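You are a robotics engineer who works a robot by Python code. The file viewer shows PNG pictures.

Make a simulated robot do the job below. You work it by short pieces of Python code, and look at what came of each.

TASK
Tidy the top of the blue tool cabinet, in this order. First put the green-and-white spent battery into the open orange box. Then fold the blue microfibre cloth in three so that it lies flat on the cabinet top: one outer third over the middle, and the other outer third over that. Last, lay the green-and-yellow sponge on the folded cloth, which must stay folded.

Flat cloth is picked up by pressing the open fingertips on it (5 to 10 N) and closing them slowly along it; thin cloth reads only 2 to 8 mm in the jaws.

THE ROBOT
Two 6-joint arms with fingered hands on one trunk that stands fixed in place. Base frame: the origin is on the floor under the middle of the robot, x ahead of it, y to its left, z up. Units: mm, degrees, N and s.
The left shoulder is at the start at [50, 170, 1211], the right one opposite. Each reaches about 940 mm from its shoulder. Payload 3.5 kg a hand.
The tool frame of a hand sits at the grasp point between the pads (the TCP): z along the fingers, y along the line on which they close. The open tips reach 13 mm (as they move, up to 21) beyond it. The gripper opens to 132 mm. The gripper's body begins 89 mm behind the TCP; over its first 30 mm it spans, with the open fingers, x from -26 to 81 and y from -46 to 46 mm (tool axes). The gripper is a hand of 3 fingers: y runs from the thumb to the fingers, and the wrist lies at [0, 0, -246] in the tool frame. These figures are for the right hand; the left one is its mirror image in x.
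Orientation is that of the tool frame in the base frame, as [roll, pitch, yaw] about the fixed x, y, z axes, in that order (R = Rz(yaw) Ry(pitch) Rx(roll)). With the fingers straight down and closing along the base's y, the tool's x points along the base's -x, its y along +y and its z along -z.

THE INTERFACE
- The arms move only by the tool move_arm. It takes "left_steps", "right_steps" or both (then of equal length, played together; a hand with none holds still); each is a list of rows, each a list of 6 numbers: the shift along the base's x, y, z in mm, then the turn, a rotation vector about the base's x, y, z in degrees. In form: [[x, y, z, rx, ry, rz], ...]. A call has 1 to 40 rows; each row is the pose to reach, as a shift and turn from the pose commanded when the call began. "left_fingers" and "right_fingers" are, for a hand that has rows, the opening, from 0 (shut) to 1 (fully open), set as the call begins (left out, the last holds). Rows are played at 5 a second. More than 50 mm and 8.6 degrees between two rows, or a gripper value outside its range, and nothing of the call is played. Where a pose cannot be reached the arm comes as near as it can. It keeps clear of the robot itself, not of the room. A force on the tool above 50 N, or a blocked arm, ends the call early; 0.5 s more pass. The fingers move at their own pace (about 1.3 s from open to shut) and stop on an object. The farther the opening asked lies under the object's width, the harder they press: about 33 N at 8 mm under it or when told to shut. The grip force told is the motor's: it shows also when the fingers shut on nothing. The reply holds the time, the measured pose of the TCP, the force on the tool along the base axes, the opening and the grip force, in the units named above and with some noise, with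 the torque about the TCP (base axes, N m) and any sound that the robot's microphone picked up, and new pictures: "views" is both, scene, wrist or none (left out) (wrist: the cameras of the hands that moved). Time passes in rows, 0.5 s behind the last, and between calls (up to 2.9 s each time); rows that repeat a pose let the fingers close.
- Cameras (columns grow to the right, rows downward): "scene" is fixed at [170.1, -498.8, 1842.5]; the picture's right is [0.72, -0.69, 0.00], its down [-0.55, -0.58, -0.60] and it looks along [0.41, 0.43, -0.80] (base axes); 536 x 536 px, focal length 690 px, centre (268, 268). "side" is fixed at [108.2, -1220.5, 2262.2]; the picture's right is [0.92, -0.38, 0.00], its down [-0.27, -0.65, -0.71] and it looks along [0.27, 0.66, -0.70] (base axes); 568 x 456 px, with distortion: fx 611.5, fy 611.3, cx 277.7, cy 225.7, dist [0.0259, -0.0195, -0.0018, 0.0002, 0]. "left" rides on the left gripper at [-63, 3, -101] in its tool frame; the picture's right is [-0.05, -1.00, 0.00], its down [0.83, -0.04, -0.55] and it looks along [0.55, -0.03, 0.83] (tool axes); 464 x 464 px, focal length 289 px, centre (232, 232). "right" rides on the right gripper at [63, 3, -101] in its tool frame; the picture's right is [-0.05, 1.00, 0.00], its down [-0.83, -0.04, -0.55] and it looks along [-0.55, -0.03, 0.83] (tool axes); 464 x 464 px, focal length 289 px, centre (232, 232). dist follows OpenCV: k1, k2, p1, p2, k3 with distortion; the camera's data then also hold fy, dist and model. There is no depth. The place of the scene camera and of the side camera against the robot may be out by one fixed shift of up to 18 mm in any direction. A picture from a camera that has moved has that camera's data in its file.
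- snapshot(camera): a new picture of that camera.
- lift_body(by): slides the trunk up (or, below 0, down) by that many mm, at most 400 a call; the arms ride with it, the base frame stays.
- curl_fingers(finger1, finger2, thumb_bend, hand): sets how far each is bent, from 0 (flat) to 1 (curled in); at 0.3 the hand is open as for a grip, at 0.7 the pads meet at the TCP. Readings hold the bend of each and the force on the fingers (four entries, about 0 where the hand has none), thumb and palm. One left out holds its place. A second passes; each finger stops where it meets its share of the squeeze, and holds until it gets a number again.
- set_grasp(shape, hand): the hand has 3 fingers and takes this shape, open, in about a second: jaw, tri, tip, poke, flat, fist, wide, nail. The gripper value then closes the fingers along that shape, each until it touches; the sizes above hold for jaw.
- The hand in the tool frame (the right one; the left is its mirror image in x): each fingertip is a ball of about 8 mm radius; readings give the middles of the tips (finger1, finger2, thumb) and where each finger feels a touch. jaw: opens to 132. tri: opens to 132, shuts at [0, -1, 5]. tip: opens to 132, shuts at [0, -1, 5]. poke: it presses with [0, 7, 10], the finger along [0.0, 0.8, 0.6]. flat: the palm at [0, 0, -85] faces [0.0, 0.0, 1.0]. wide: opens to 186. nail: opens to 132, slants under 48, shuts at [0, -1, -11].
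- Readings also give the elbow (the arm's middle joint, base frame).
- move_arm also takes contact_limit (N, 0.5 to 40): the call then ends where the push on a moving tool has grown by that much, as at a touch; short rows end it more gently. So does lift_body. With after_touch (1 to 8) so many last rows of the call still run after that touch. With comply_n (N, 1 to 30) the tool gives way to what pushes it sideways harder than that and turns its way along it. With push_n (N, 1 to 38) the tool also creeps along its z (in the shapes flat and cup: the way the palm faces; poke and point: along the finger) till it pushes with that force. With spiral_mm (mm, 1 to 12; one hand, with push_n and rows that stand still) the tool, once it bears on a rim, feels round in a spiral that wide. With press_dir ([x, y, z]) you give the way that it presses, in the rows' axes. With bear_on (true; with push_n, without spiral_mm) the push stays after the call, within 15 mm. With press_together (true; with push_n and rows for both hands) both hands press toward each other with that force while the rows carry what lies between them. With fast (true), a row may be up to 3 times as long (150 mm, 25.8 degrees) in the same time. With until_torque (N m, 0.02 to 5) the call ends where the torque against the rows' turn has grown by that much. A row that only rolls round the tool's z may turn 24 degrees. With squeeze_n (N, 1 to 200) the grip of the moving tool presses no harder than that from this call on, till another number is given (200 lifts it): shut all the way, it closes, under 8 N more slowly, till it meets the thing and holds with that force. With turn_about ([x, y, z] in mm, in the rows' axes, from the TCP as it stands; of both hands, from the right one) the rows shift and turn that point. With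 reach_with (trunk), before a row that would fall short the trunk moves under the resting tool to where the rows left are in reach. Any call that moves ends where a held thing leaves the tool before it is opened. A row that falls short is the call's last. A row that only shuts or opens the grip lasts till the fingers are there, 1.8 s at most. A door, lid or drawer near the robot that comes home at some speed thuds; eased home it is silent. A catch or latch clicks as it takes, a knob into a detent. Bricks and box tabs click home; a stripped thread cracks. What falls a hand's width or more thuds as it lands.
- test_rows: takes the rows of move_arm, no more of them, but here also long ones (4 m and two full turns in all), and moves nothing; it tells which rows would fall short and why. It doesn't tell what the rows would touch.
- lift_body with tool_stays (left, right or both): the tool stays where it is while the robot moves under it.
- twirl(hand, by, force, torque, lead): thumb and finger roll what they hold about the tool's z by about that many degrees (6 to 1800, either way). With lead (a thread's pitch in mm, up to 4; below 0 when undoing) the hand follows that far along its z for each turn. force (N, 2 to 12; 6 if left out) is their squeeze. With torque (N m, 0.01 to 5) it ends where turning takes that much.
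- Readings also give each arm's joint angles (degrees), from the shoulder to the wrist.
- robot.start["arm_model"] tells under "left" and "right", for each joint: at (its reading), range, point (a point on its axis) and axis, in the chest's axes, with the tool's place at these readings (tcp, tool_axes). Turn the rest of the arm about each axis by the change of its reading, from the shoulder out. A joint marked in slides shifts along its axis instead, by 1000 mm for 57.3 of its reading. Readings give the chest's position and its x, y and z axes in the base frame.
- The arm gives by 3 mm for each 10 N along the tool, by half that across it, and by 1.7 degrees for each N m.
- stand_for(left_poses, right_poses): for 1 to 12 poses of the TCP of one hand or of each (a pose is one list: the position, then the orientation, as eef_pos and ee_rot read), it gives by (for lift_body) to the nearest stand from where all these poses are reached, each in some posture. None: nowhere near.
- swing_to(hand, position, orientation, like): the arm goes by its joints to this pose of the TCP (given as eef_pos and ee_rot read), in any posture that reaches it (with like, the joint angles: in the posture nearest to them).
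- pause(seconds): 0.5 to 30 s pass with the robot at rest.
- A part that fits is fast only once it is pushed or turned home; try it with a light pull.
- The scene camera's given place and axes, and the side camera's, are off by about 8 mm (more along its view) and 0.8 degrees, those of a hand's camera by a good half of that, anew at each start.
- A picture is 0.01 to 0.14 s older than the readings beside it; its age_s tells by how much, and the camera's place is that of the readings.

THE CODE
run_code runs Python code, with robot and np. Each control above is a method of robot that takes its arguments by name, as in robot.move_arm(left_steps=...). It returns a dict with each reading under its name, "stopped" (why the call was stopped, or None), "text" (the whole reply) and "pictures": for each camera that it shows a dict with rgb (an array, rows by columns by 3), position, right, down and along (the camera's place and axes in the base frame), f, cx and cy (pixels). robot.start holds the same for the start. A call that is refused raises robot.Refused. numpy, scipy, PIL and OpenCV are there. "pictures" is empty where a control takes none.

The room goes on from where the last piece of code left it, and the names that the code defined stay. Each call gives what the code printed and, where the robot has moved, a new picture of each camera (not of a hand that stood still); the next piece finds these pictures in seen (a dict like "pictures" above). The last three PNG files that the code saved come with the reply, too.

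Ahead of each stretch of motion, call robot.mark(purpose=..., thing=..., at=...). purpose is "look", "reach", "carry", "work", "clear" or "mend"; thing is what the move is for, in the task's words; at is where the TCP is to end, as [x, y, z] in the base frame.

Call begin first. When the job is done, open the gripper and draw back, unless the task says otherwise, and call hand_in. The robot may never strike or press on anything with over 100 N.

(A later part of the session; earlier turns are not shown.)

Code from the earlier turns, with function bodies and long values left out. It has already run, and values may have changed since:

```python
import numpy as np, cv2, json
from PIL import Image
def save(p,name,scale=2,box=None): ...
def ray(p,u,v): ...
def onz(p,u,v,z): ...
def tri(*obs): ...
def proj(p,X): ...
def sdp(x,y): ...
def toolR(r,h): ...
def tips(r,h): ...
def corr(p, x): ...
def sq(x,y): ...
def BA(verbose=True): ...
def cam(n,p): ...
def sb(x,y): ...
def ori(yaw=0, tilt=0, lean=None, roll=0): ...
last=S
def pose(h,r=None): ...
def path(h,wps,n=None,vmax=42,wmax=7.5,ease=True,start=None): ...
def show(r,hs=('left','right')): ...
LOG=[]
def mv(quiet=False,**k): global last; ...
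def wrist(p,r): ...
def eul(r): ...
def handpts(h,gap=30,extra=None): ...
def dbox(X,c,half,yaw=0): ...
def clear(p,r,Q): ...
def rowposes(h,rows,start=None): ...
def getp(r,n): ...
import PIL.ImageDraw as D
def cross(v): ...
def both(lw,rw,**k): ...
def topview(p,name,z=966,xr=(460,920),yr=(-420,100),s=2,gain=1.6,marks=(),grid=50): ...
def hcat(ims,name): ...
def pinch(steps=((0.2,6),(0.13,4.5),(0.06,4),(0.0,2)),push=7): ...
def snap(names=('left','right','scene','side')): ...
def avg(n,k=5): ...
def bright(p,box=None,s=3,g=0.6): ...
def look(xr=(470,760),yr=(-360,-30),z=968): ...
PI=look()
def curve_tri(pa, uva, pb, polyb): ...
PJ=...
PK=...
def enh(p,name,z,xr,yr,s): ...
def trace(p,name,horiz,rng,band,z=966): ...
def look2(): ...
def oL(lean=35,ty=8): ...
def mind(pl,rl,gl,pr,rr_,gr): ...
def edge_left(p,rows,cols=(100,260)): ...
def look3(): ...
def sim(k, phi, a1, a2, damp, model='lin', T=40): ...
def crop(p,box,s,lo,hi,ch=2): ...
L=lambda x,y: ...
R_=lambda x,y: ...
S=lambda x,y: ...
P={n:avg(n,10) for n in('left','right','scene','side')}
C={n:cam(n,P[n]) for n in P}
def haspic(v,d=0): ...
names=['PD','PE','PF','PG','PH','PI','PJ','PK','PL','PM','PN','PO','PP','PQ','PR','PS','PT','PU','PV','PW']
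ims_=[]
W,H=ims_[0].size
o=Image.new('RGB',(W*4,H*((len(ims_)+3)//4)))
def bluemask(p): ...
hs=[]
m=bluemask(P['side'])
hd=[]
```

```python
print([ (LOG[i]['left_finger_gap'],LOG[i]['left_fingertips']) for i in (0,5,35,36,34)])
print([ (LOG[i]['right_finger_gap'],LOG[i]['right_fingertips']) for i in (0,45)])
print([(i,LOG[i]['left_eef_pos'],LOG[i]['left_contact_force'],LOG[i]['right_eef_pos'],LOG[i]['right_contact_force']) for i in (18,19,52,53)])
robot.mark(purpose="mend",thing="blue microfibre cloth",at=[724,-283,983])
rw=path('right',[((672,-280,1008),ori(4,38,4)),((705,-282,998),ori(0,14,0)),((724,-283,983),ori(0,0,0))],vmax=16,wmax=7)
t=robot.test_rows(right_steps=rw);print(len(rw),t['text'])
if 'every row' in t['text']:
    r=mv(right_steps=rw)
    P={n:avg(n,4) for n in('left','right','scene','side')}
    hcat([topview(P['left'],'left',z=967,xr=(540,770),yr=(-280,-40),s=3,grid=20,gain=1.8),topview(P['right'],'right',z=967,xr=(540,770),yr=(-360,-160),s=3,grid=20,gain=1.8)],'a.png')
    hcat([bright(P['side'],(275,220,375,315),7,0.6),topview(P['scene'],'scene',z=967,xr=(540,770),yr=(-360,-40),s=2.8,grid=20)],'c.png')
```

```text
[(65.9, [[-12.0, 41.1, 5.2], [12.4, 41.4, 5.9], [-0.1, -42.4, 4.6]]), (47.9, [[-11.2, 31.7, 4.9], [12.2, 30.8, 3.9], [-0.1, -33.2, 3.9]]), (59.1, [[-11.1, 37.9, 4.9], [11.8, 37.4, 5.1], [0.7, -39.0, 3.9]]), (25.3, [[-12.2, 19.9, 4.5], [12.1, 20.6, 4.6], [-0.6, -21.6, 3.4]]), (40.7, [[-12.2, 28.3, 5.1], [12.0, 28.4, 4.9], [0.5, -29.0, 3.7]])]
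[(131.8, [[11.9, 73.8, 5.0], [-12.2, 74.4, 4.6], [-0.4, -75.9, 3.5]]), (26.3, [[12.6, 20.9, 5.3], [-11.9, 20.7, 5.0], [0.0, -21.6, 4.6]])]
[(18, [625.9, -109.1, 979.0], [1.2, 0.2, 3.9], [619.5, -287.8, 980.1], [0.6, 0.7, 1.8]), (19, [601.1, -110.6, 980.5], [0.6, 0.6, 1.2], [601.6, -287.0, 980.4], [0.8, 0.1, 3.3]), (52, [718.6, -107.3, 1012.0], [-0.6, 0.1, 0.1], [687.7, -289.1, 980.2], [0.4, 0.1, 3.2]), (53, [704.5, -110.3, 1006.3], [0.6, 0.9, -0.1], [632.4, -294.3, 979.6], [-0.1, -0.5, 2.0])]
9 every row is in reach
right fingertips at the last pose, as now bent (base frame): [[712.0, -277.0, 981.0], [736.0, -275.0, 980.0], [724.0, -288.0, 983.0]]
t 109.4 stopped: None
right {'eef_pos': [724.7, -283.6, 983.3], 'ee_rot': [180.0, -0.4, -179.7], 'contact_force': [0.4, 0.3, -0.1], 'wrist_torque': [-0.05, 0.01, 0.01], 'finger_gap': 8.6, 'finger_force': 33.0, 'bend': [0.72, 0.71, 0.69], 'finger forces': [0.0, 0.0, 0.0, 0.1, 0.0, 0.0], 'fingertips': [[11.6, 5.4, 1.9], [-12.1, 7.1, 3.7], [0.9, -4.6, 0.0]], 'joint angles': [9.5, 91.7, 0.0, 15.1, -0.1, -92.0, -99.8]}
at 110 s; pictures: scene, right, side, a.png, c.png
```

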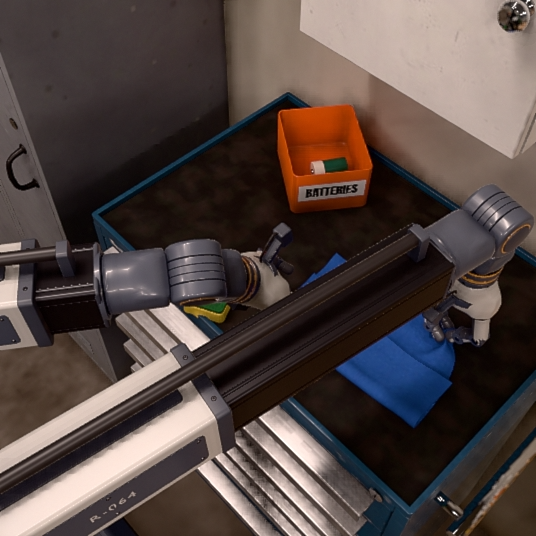

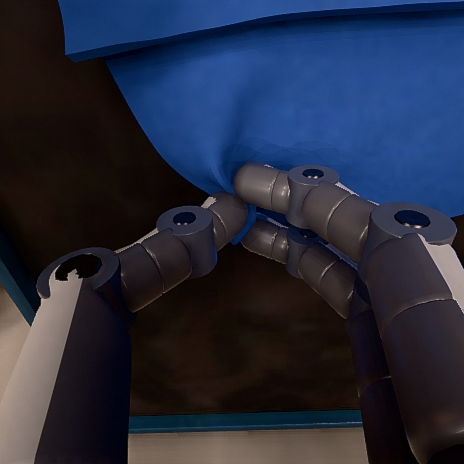

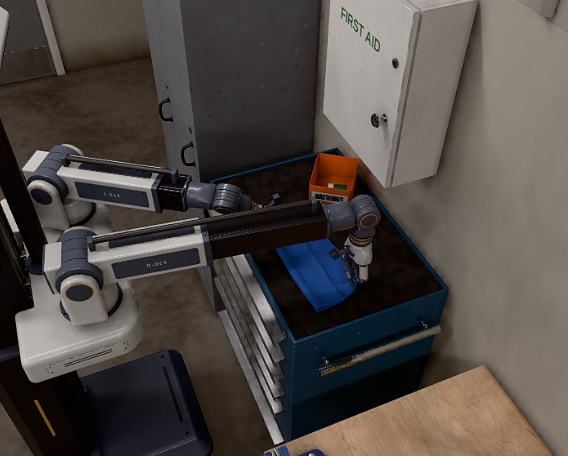

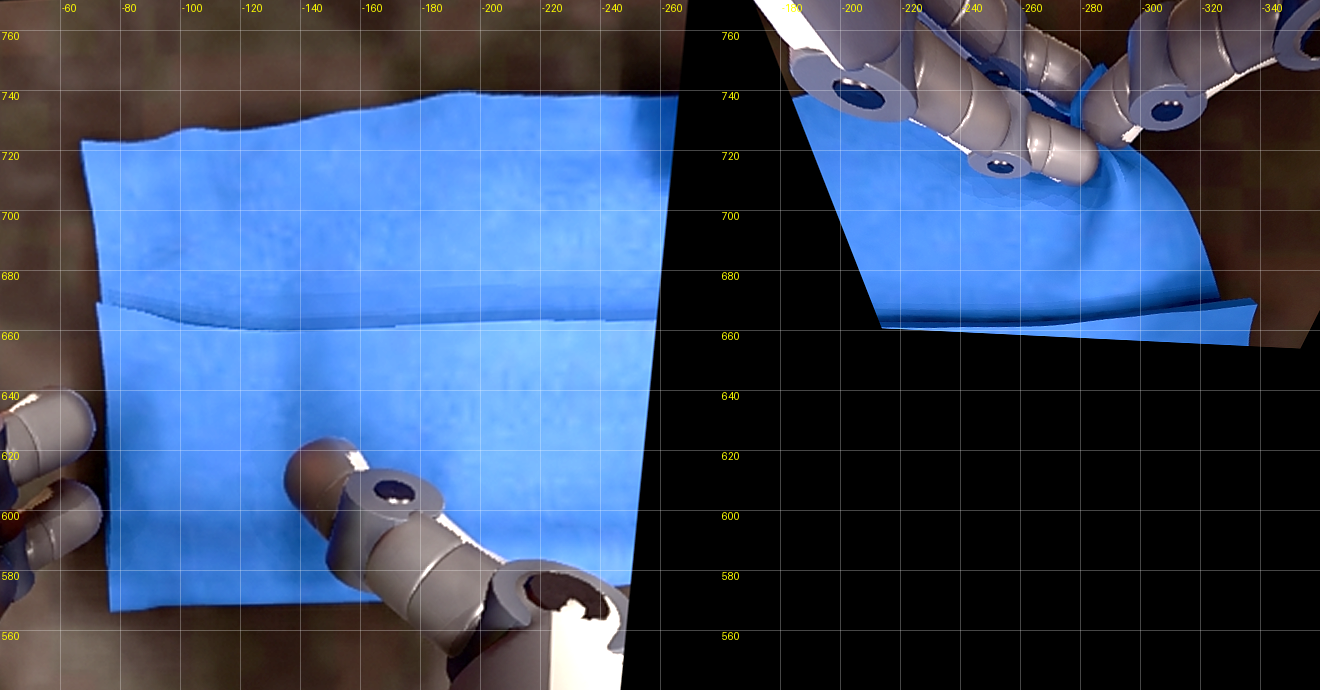

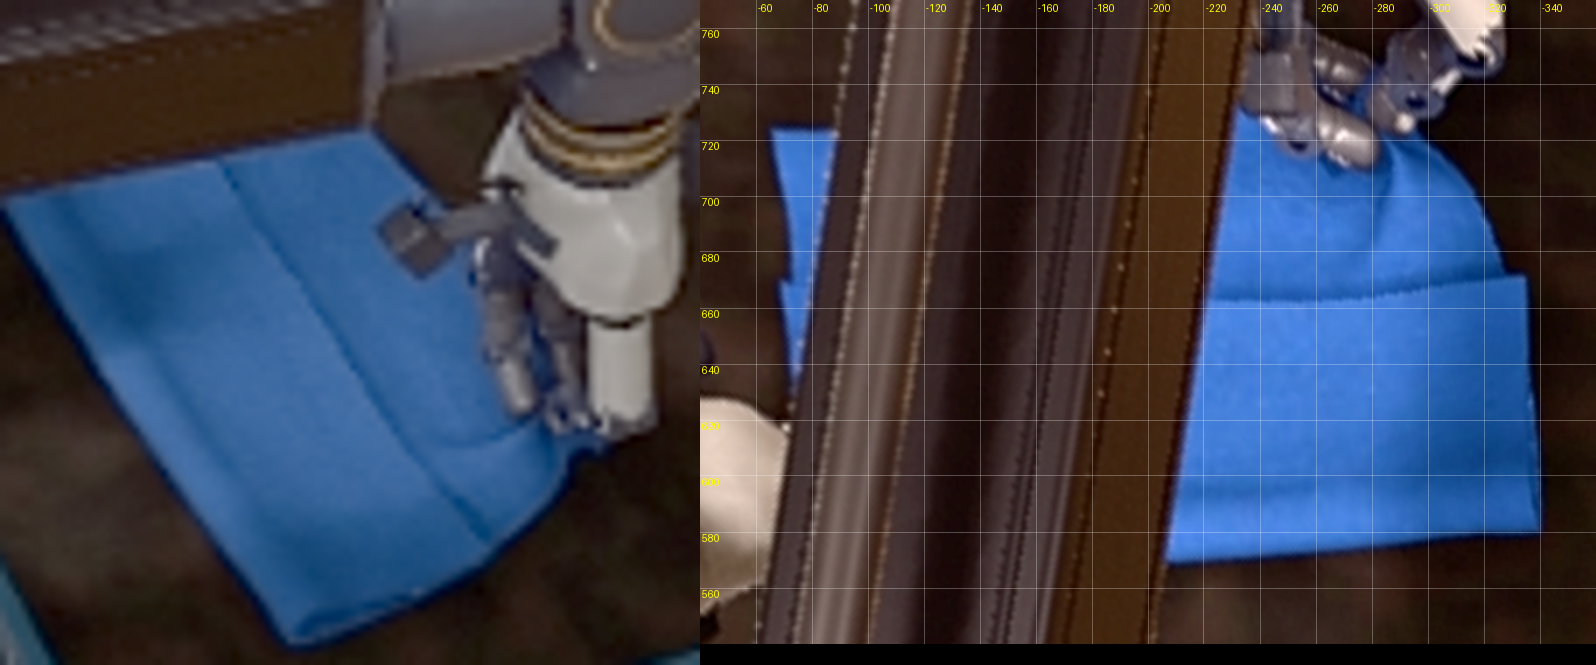

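```python
def o90(t=-2): return ori(-90,t,0)
lw=path('left',[((630,-102,1022),ori(-45,20,0)),((668,-110,999),o90())],n=14)
rw=path('right',[((724,-284,986),None),((720,-286,1002),ori(-8)),((700,-291,1006),ori(-50,-1,0)),((674,-293,999),o90())],n=14)
for rows in(lw,rw):
    d=np.diff(np.vstack([np.zeros(6),rows]),axis=0);print(np.linalg.norm(d[:,:3],axis=1).max(),np.linalg.norm(d[:,3:],axis=1).max())
try:
    t=robot.test_rows(left_steps=lw,right_steps=rw);print(t['text'])
except Exception as e: print(e)
print([mind(pl,rl,26,pr,rr,26) for (pl,rl),(pr,rr) in zip(rowposes('left',lw),rowposes('right',rw))])
print([clear(p,r_,handpts('left',26)) for p,r_ in rowposes('left',lw)][::4])
print([clear(p,r_,handpts('right',26)) for p,r_ in rowposes('right',rw)][::4])
```

```text
7.402114562744894 8.611254264043076
12.054621520396234 8.24351866620074
every row is in reach
left fingertips at the last pose, as now bent (base frame): [[696.0, -122.0, 993.0], [696.0, -98.0, 993.0], [638.0, -110.0, 996.0]]
right fingertips at the last pose, as now bent (base frame): [[679.0, -280.0, 997.0], [680.0, -304.0, 996.0], [668.0, -292.0, 999.0]]
[137, 132, 124, 106, 88, 72, 57, 45, 34, 25, 18, 13, 11, 9]
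[{'fa': 216, 'box': 162, 'z': 1009}, {'fa': 184, 'box': 147, 'z': 1006}, {'fa': 149, 'box': 127, 'z': 996}, {'fa': 75, 'box': 119, 'z': 985}]
[{'fa': 22, 'box': 227, 'z': 979}, {'fa': 32, 'box': 237, 'z': 989}, {'fa': 46, 'box': 247, 'z': 989}, {'fa': 60, 'box': 239, 'z': 983}]
at 110 s; pictures: scene, side
```

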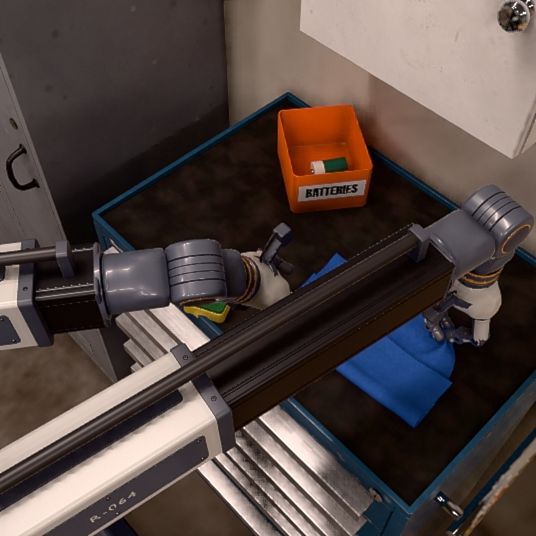

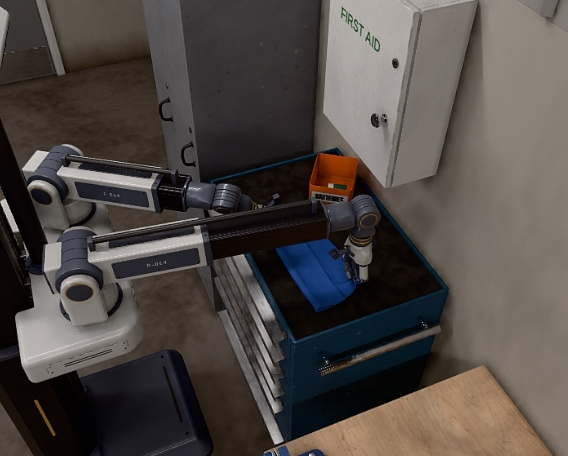

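```python
robot.mark(purpose="mend",thing="blue microfibre cloth",at=[674,-202,980])
lw=path('left',[((632,-101,1020),ori(-45,20,0)),((671,-108,996),o90())],n=15)
rw=path('right',[((724,-284,986),None),((720,-287,1002),ori(-8)),((700,-293,1005),ori(-50,-1,0)),((677,-296,996),o90())],n=15)
t=robot.test_rows(left_steps=lw,right_steps=rw);print(t['text'])
if 'every row' in t['text']:
    r=mv(left_steps=lw,right_steps=rw,left_fingers=0.22,right_fingers=0.22)
def lookF(xr=(500,770),z=967):
    P={n:avg(n,4) for n in('left','right','scene','side')}
    t=np.vstack([tips(last,'left'),tips(last,'right')]);print(t.round(1))
    hcat([topview(P['left'],'left',z=z,xr=xr,yr=(-260,-30),s=3.2,grid=20,gain=1.8,marks=t),topview(P['right'],'right',z=z,xr=xr,yr=(-380,-150),s=3.2,grid=20,gain=1.8,marks=t)],'a.png')
    hcat([bright(P['left'],(0,0,464,464),1.7,0.6),bright(P['right'],(0,0,464,464),1.7,0.6)],'b.png')
    hcat([bright(P['side'],(255,220,365,325),7,0.6),topview(P['scene'],'scene',z=z,xr=xr,yr=(-360,-40),s=2.7,grid=20,marks=t)],'c.png')
    return P
P=lookF()
```

```text
every row is in reach
left fingertips at the last pose, as now bent (base frame): [[699.0, -120.0, 990.0], [699.0, -96.0, 990.0], [641.0, -108.0, 993.0]]
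right fingertips at the last pose, as now bent (base frame): [[682.0, -283.0, 994.0], [683.0, -307.0, 993.0], [671.0, -295.0, 996.0]]
t 113.1 stopped: None
left {'eef_pos': [671.3, -108.8, 997.3], 'ee_rot': [-178.1, 0.3, 90.2], 'contact_force': [-0.4, -0.5, -0.6], 'wrist_torque': [0.01, 0.03, 0.02], 'finger_gap': 27.7, 'finger_force': 0.0, 'bend': [0.61, 0.61, 0.62], 'finger forces': [0.0, 0.0, 0.1, 0.0, 0.0, 0.0], 'fingertips': [[-11.9, 23.5, 4.8], [11.8, 23.0, 5.9], [0.2, -22.7, 4.1]], 'joint angles': [-23.7, 92.8, 0.0, 15.3, 1.1, -94.3, 23.9]}
right {'eef_pos': [677.4, -295.8, 994.5], 'ee_rot': [-178.1, 0.0, 89.9], 'contact_force': [-0.3, 0.3, 0.2], 'wrist_torque': [0.0, -0.01, -0.01], 'finger_gap': 29.1, 'finger_force': 0.1, 'bend': [0.61, 0.61, 0.61], 'finger forces': [0.1, 0.0, 0.0, 0.0, 0.0, 0.0], 'fingertips': [[11.7, 23.3, 5.6], [-11.7, 21.5, 5.0], [0.0, -23.9, 3.9]], 'joint angles': [11.2, 92.9, 0.0, 12.9, -0.4, -94.6, -11.1]}
[[ 694.7 -120.6  991.8]
 [ 694.1  -97.   990.6]
 [ 648.5 -108.7  994. ]
 [ 700.5 -284.1  988.1]
 [ 698.7 -307.5  988.8]
 [ 653.4 -295.8  991.4]]
at 113 s; pictures: scene, right, left, side, a.png, b.png, c.png
```

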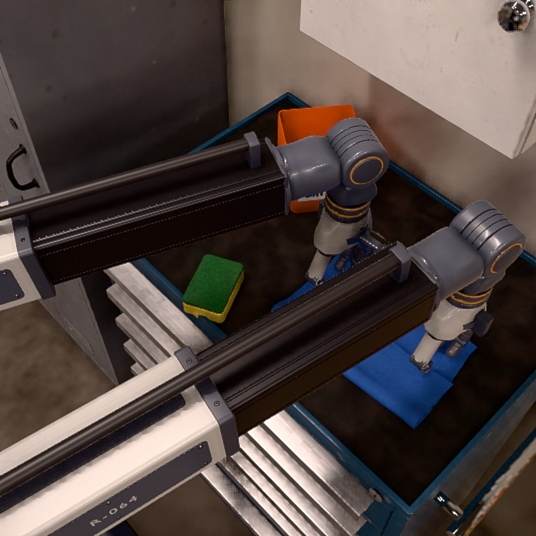

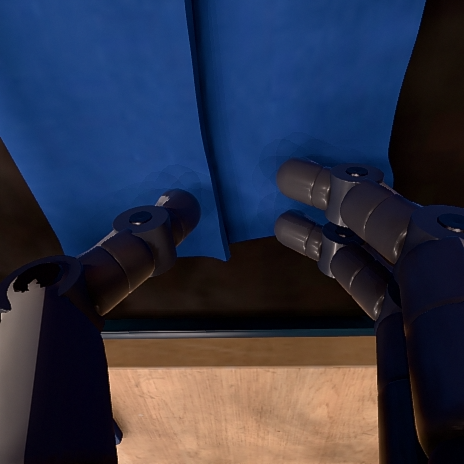

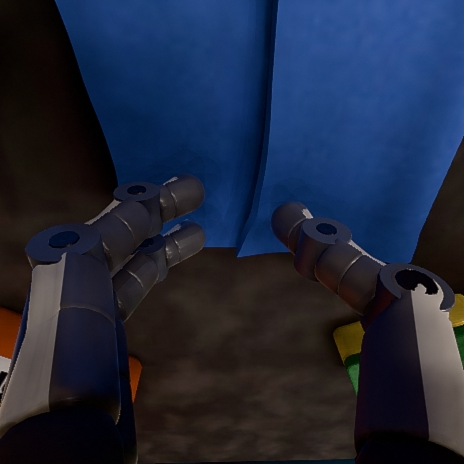

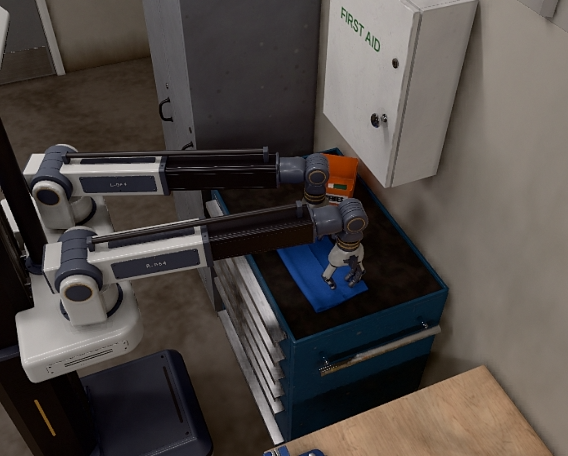

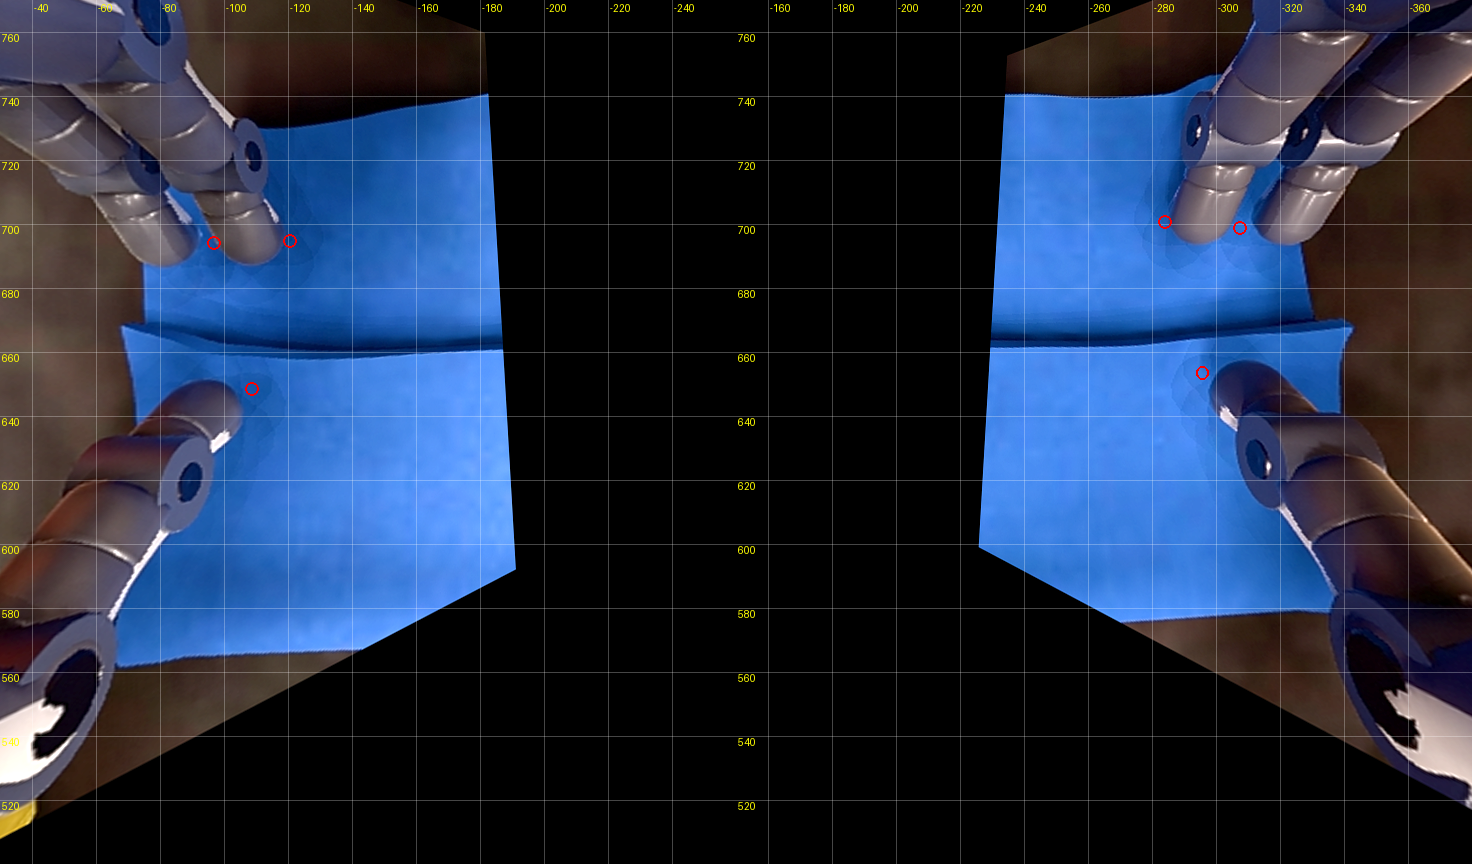

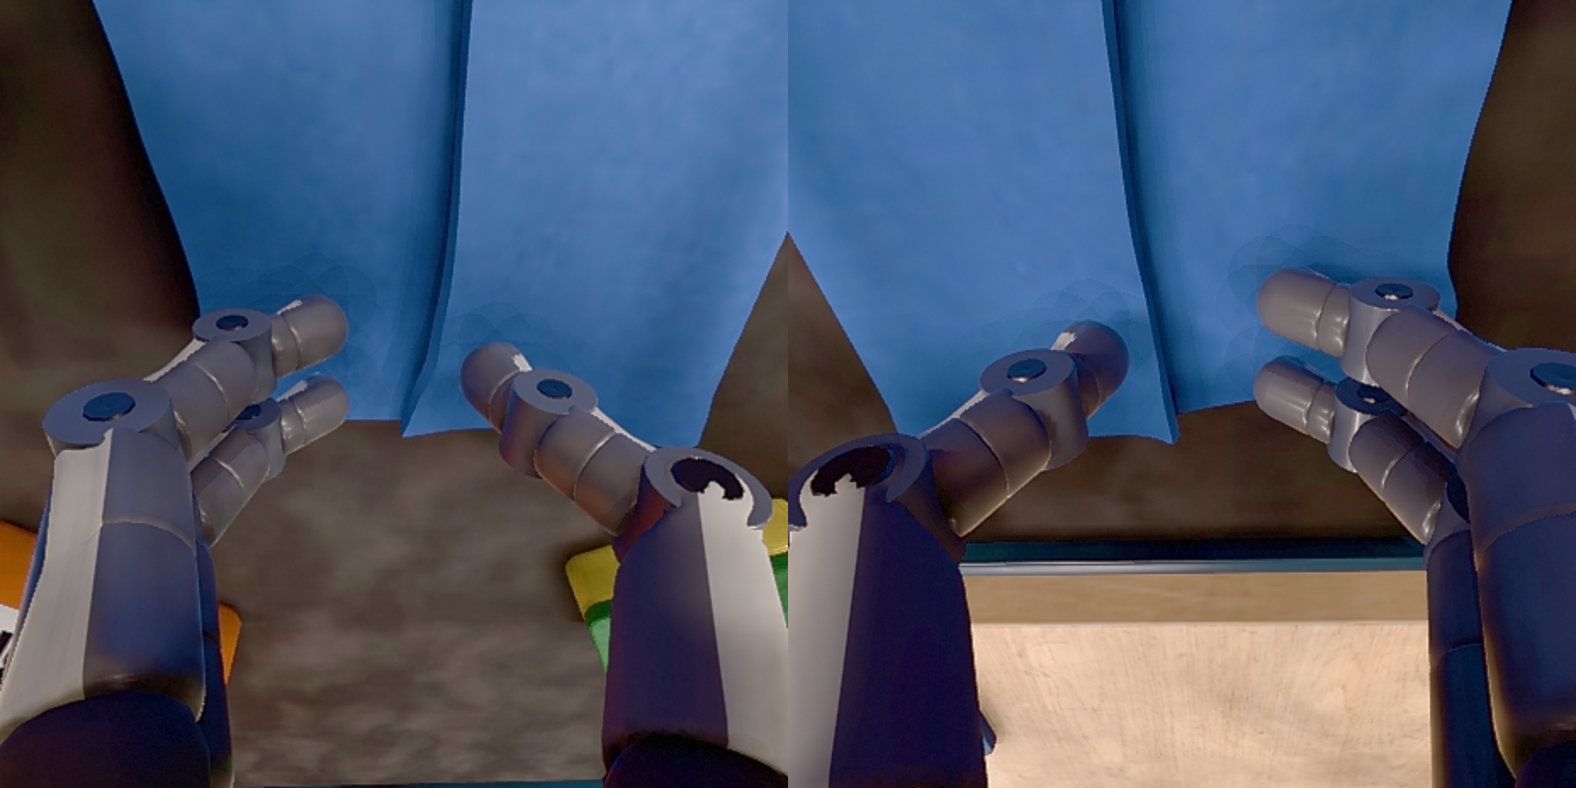

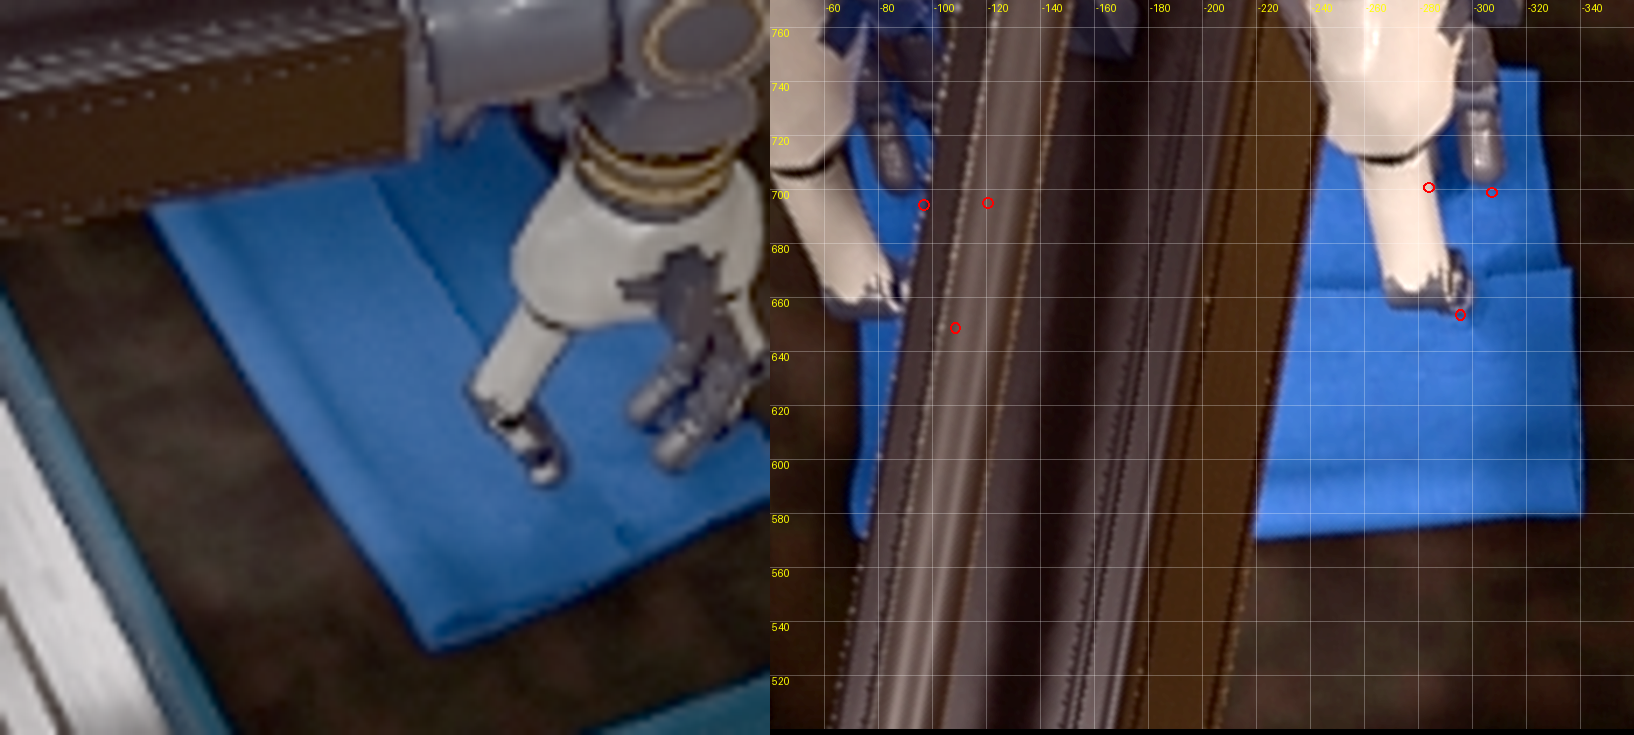

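```python
def rep(r):
    print(r['clock'],r['stopped'])
    for h in('left','right'):
        print(' ',h,r[h+'_eef_pos'],r[h+'_ee_rot'],'F',r[h+'_contact_force'],'T',r[h+'_wrist_torque'],'gap',r[h+'_finger_gap'],'ff',r[h+'_finger_force'],tips(r,h).round(1).tolist())
r=mv(True,left_steps=[[0,0,-9,0,0,0],[0,0,-15,0,0,0],[0,0,-17,0,0,0]],right_steps=[[0,0,-8,0,0,0],[0,0,-14,0,0,0],[0,0,-16,0,0,0]]);rep(r)
r=mv(True,left_steps=[[0]*6]*4,right_steps=[[0]*6]*4,push_n=4);rep(r)
```

```text
114.2 None
  left [670.3, -109.2, 979.7] [-178.0, 0.4, 90.1] F [0.2, 0.3, 0.7] T [0.01, 0.02, 0.04] gap 27.8 ff 0.0 [[693.6, -121.1, 974.2], [692.0, -98.0, 972.6], [647.5, -109.1, 976.4]]
  right [676.0, -293.7, 980.2] [-178.1, 0.0, 90.0] F [0.6, -0.6, 0.5] T [0.02, 0.0, 0.01] gap 29.1 ff 0.1 [[699.1, -282.0, 973.8], [697.3, -305.4, 974.5], [652.0, -293.7, 977.1]]
115.2 None
  left [670.9, -108.4, 978.6] [-178.0, 0.4, 90.2] F [-0.6, 0.3, 3.8] T [0.01, -0.02, 0.0] gap 28.8 ff 0.0 [[694.3, -120.3, 973.1], [693.3, -96.4, 973.0], [647.1, -108.5, 975.0]]
  right [676.4, -294.2, 977.4] [-178.1, 0.0, 90.0] F [-0.4, -0.8, 2.5] T [-0.05, 0.05, 0.01] gap 28.5 ff 0.0 [[699.5, -282.5, 971.0], [697.7, -305.9, 971.7], [653.6, -294.7, 973.6]]
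at 115 s; pictures: scene, right, left, side
```

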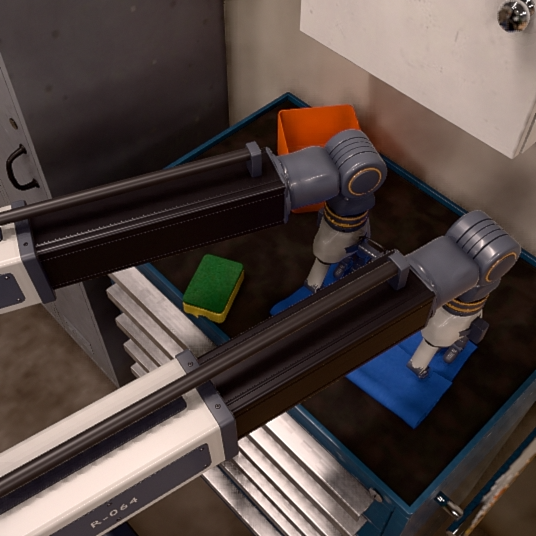

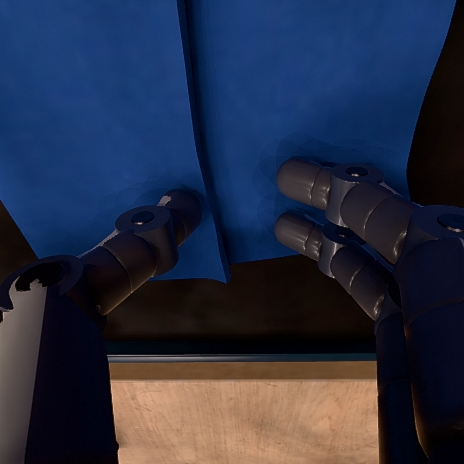

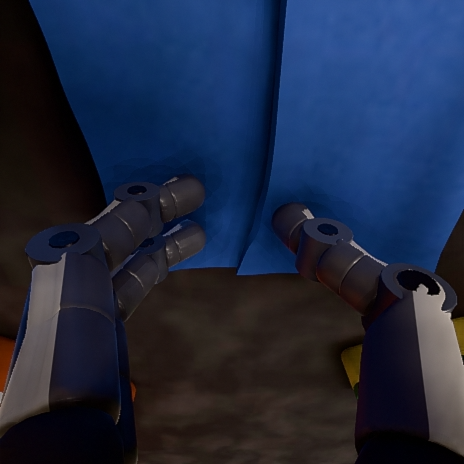

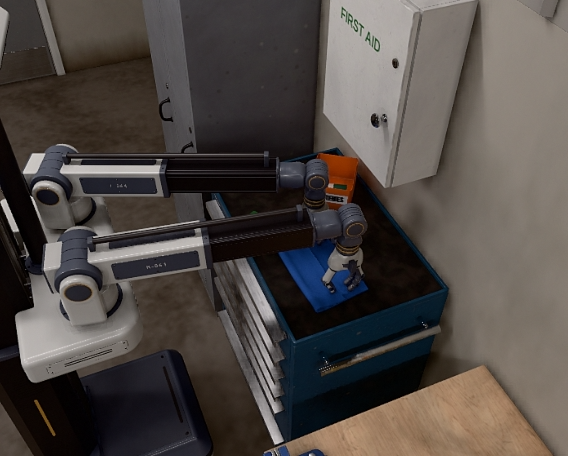

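```python
robot.mark(purpose="mend",thing="blue microfibre cloth",at=[660,-202,978])
r=mv(True,left_steps=[[-7,0,0,0,-0.3,0],[-12,0,0,0,-0.6,0],[-12,0,0,0,-0.6,0]],right_steps=[[-7,0,0,0,-0.1,0],[-12,0,0,0,-0.2,0],[-12,0,0,0,-0.2,0]],left_fingers=0.38,right_fingers=0.38,push_n=4.5);rep(r)
P=lookF()
```

```text
116.5 None
  left [659.3, -107.9, 976.0] [-178.5, 0.2, 90.2] F [0.5, -0.4, -0.4] T [-0.02, 0.01, -0.01] gap 27.8 ff 12.2 [[671.0, -120.2, 976.2], [670.9, -96.7, 976.0], [650.3, -108.2, 979.8]]
  right [665.4, -295.0, 976.2] [-178.1, -0.1, 90.0] F [0.4, -0.1, -0.3] T [-0.03, 0.01, 0.02] gap 27.0 ff 10.2 [[677.6, -282.7, 975.9], [678.1, -306.4, 976.0], [657.3, -295.3, 980.4]]
[[ 671.  -120.2  976.2]
 [ 670.9  -96.7  976. ]
 [ 650.3 -108.2  979.8]
 [ 677.6 -282.7  975.9]
 [ 678.1 -306.4  976. ]
 [ 657.3 -295.3  980.4]]
at 118 s; pictures: scene, right, left, side, a.png, b.png, c.png
```

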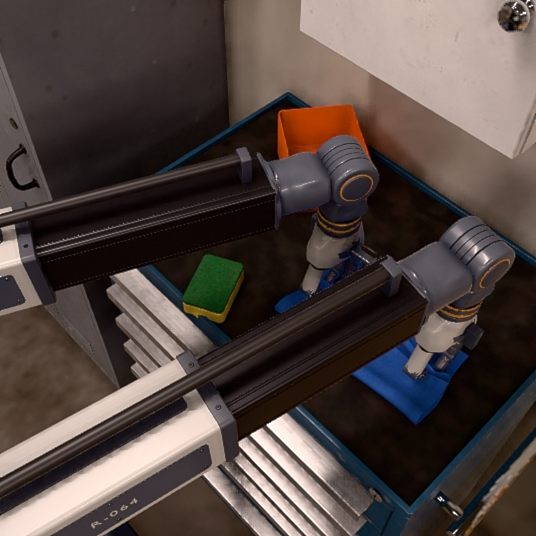

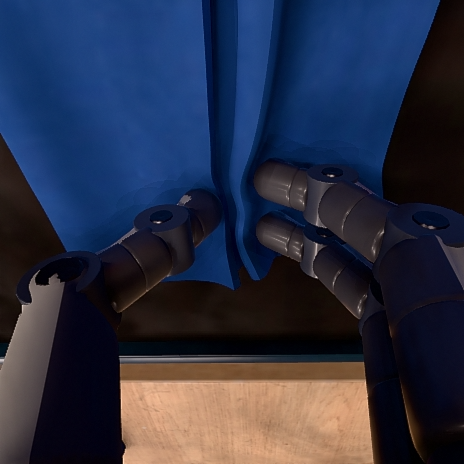

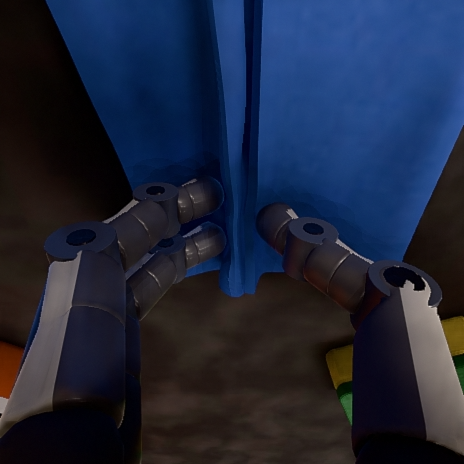

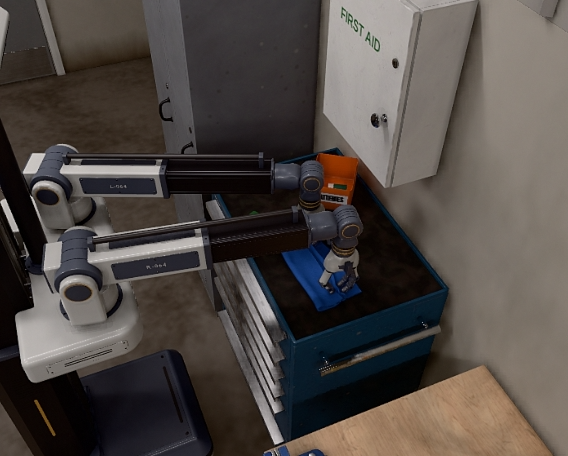

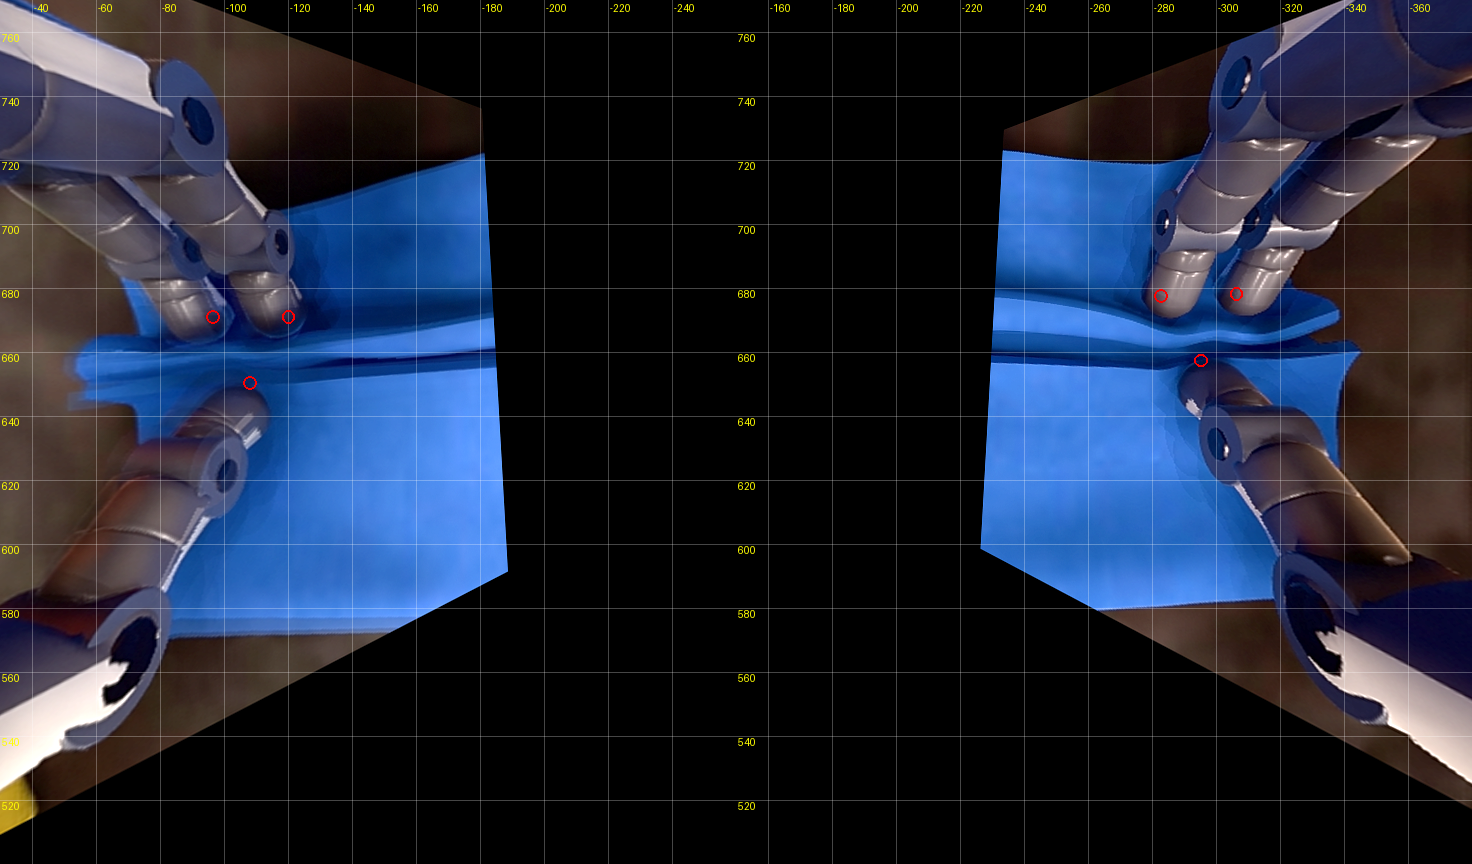

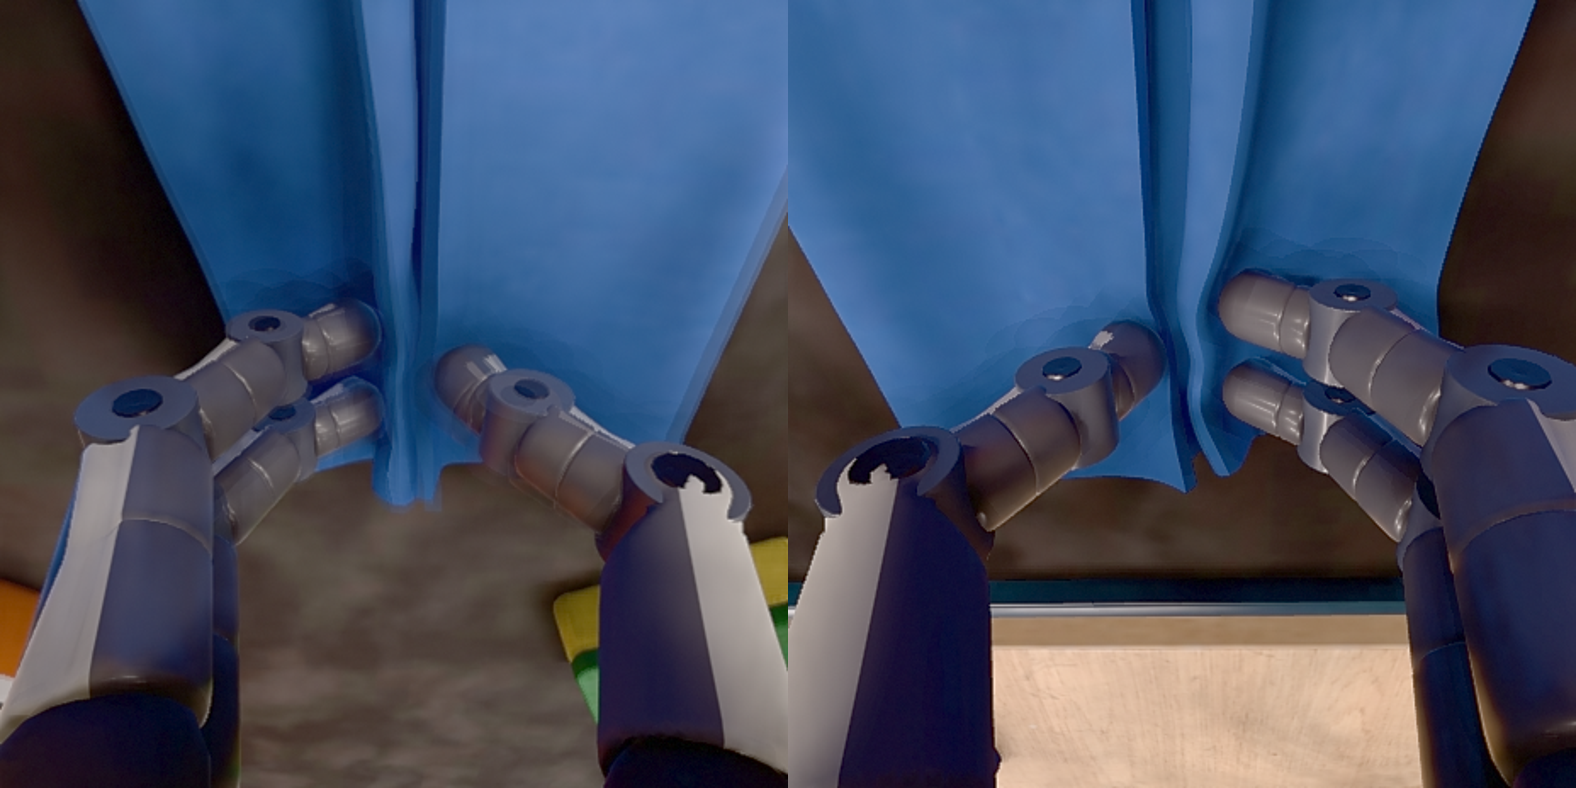

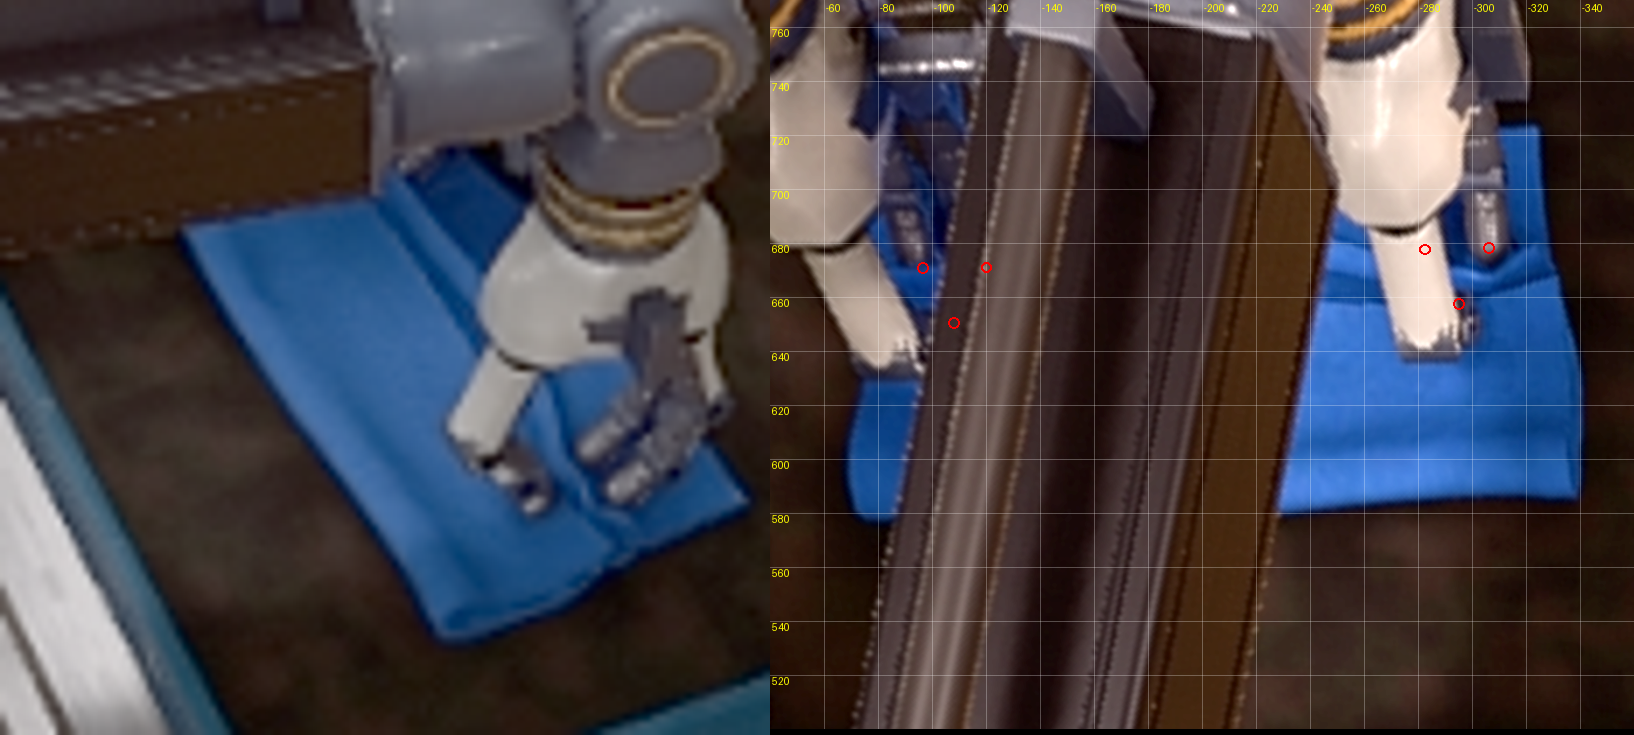

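```python
print(last['text'])
s=robot.snapshot(camera='left');print(s['text'])
s=robot.snapshot(camera='right');print(s.keys())
P=lookF()
for i in (9,10,11,12,23,24,57,58,59,60): print(i,LOG[i]['right_finger_gap'],LOG[i]['right_finger_force'],LOG[i]['right_fingertips'],LOG[i]['right_bend'],LOG[i]['right_contact_force'])
```

```text
clock: 116.5
left_eef_pos: [659.3, -107.9, 976.0]
left_ee_rot: [-178.5, 0.2, 90.2]
left_contact_force: [0.5, -0.4, -0.4]
left_wrist_torque: [-0.02, 0.01, -0.01]
left_finger_gap: 27.8
left_finger_force: 12.2
left_shape: jaw
left_bend: [0.7, 0.7, 0.64]
left_finger forces: [0.1, 0.1, 0.0, 0.0, 0.0, 0.0]
left_fingertips: [[-12.3, 11.6, -0.5], [11.2, 11.6, -0.3], [-0.3, -9.1, -3.6]]
left_joint angles: [-24.3, 91.1, 0.0, 14.5, 0.7, -92.4, 24.5]
left_elbow: [573.5, -65.3, 1220.5]
right_eef_pos: [665.4, -295.0, 976.2]
right_ee_rot: [-178.1, -0.1, 90.0]
right_contact_force: [0.4, -0.1, -0.3]
right_wrist_torque: [-0.03, 0.01, 0.02]
right_finger_gap: 27.0
right_finger_force: 10.2
right_shape: jaw
right_bend: [0.7, 0.7, 0.65]
right_finger forces: [0.0, 0.0, 0.1, 0.1, 0.1, 0.0]
right_fingertips: [[12.3, 12.2, -0.1], [-11.4, 12.7, -0.2], [-0.3, -8.2, -3.9]]
right_joint angles: [11.3, 91.2, 0.0, 12.3, -0.4, -92.9, -11.3]
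right_elbow: [573.5, -273.3, 1222.7]
left joints allow a turn about the tool's z of: [190.0, -140.0]
right joints allow a turn about the tool's z of: [180.0, -160.0]
trunk travel left (down, up): [-696.0, 14.0]
chest position: [1.3, -1.0, 1210.5]
chest axes: [[1.0, 0.0, -0.0013], [0.0, 1.0, 0.0005], [0.0013, -0.0005, 1.0]]
taken
dict_keys(['stopped', 'text', 'taken', 'pictures'])
[[ 671.  -120.2  976.2]
 [ 670.9  -96.7  976. ]
 [ 650.3 -108.2  979.8]
 [ 677.6 -282.7  975.9]
 [ 678.1 -306.4  976. ]
 [ 657.3 -295.3  980.4]]
9 15.8 6.2 [[13.1, 9.9, 3.5], [-11.7, 11.2, 3.6], [0.4, -6.6, -1.0]] [0.7, 0.69, 0.68] [0.4, 1.7, 2.3]
10 16.9 0.0 [[12.0, 15.9, 4.7], [-11.6, 13.6, 3.6], [0.0, -15.8, 3.7]] [0.65, 0.67, 0.65] [1.3, -0.3, 7.7]
11 11.7 22.3 [[12.2, 5.4, 0.2], [-11.9, 7.5, 2.0], [-0.2, -6.1, 0.3]] [0.72, 0.71, 0.68] [-0.4, 0.4, 2.8]
12 7.8 32.8 [[11.9, 4.3, 2.0], [-12.4, 6.7, 2.5], [0.2, -5.0, 0.0]] [0.73, 0.71, 0.69] [0.2, -0.9, 4.8]
23 24.1 0.0 [[11.9, 17.9, 5.6], [-11.8, 19.2, 5.4], [0.7, -19.0, 2.5]] [0.64, 0.63, 0.63] [-0.5, -0.3, 4.2]
24 12.6 7.8 [[12.0, 7.6, 1.9], [-12.3, 9.1, 2.8], [0.2, -6.1, -0.8]] [0.71, 0.7, 0.68] [0.4, 0.4, 2.6]
57 17.0 7.7 [[12.6, 7.7, 2.7], [-11.8, 10.6, 2.0], [-0.1, -6.1, -2.5]] [0.71, 0.7, 0.67] [-0.2, 0.2, 1.9]
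58 19.0 1.2 [[12.0, 15.8, 4.1], [-11.6, 14.7, 3.7], [0.9, -17.2, 2.6]] [0.66, 0.66, 0.64] [-0.1, -0.5, 9.1]
59 11.6 22.9 [[12.1, 6.9, 1.2], [-11.9, 7.4, 1.6], [0.0, -5.5, 0.1]] [0.71, 0.71, 0.68] [0.4, -0.8, 2.9]
60 9.7 33.5 [[11.6, 5.4, 1.9], [-12.2, 8.1, 3.5], [0.0, -5.5, 0.1]] [0.71, 0.71, 0.68] [0.1, -2.0, 7.2]
at 118 s; pictures: a.png, b.png, c.png
```

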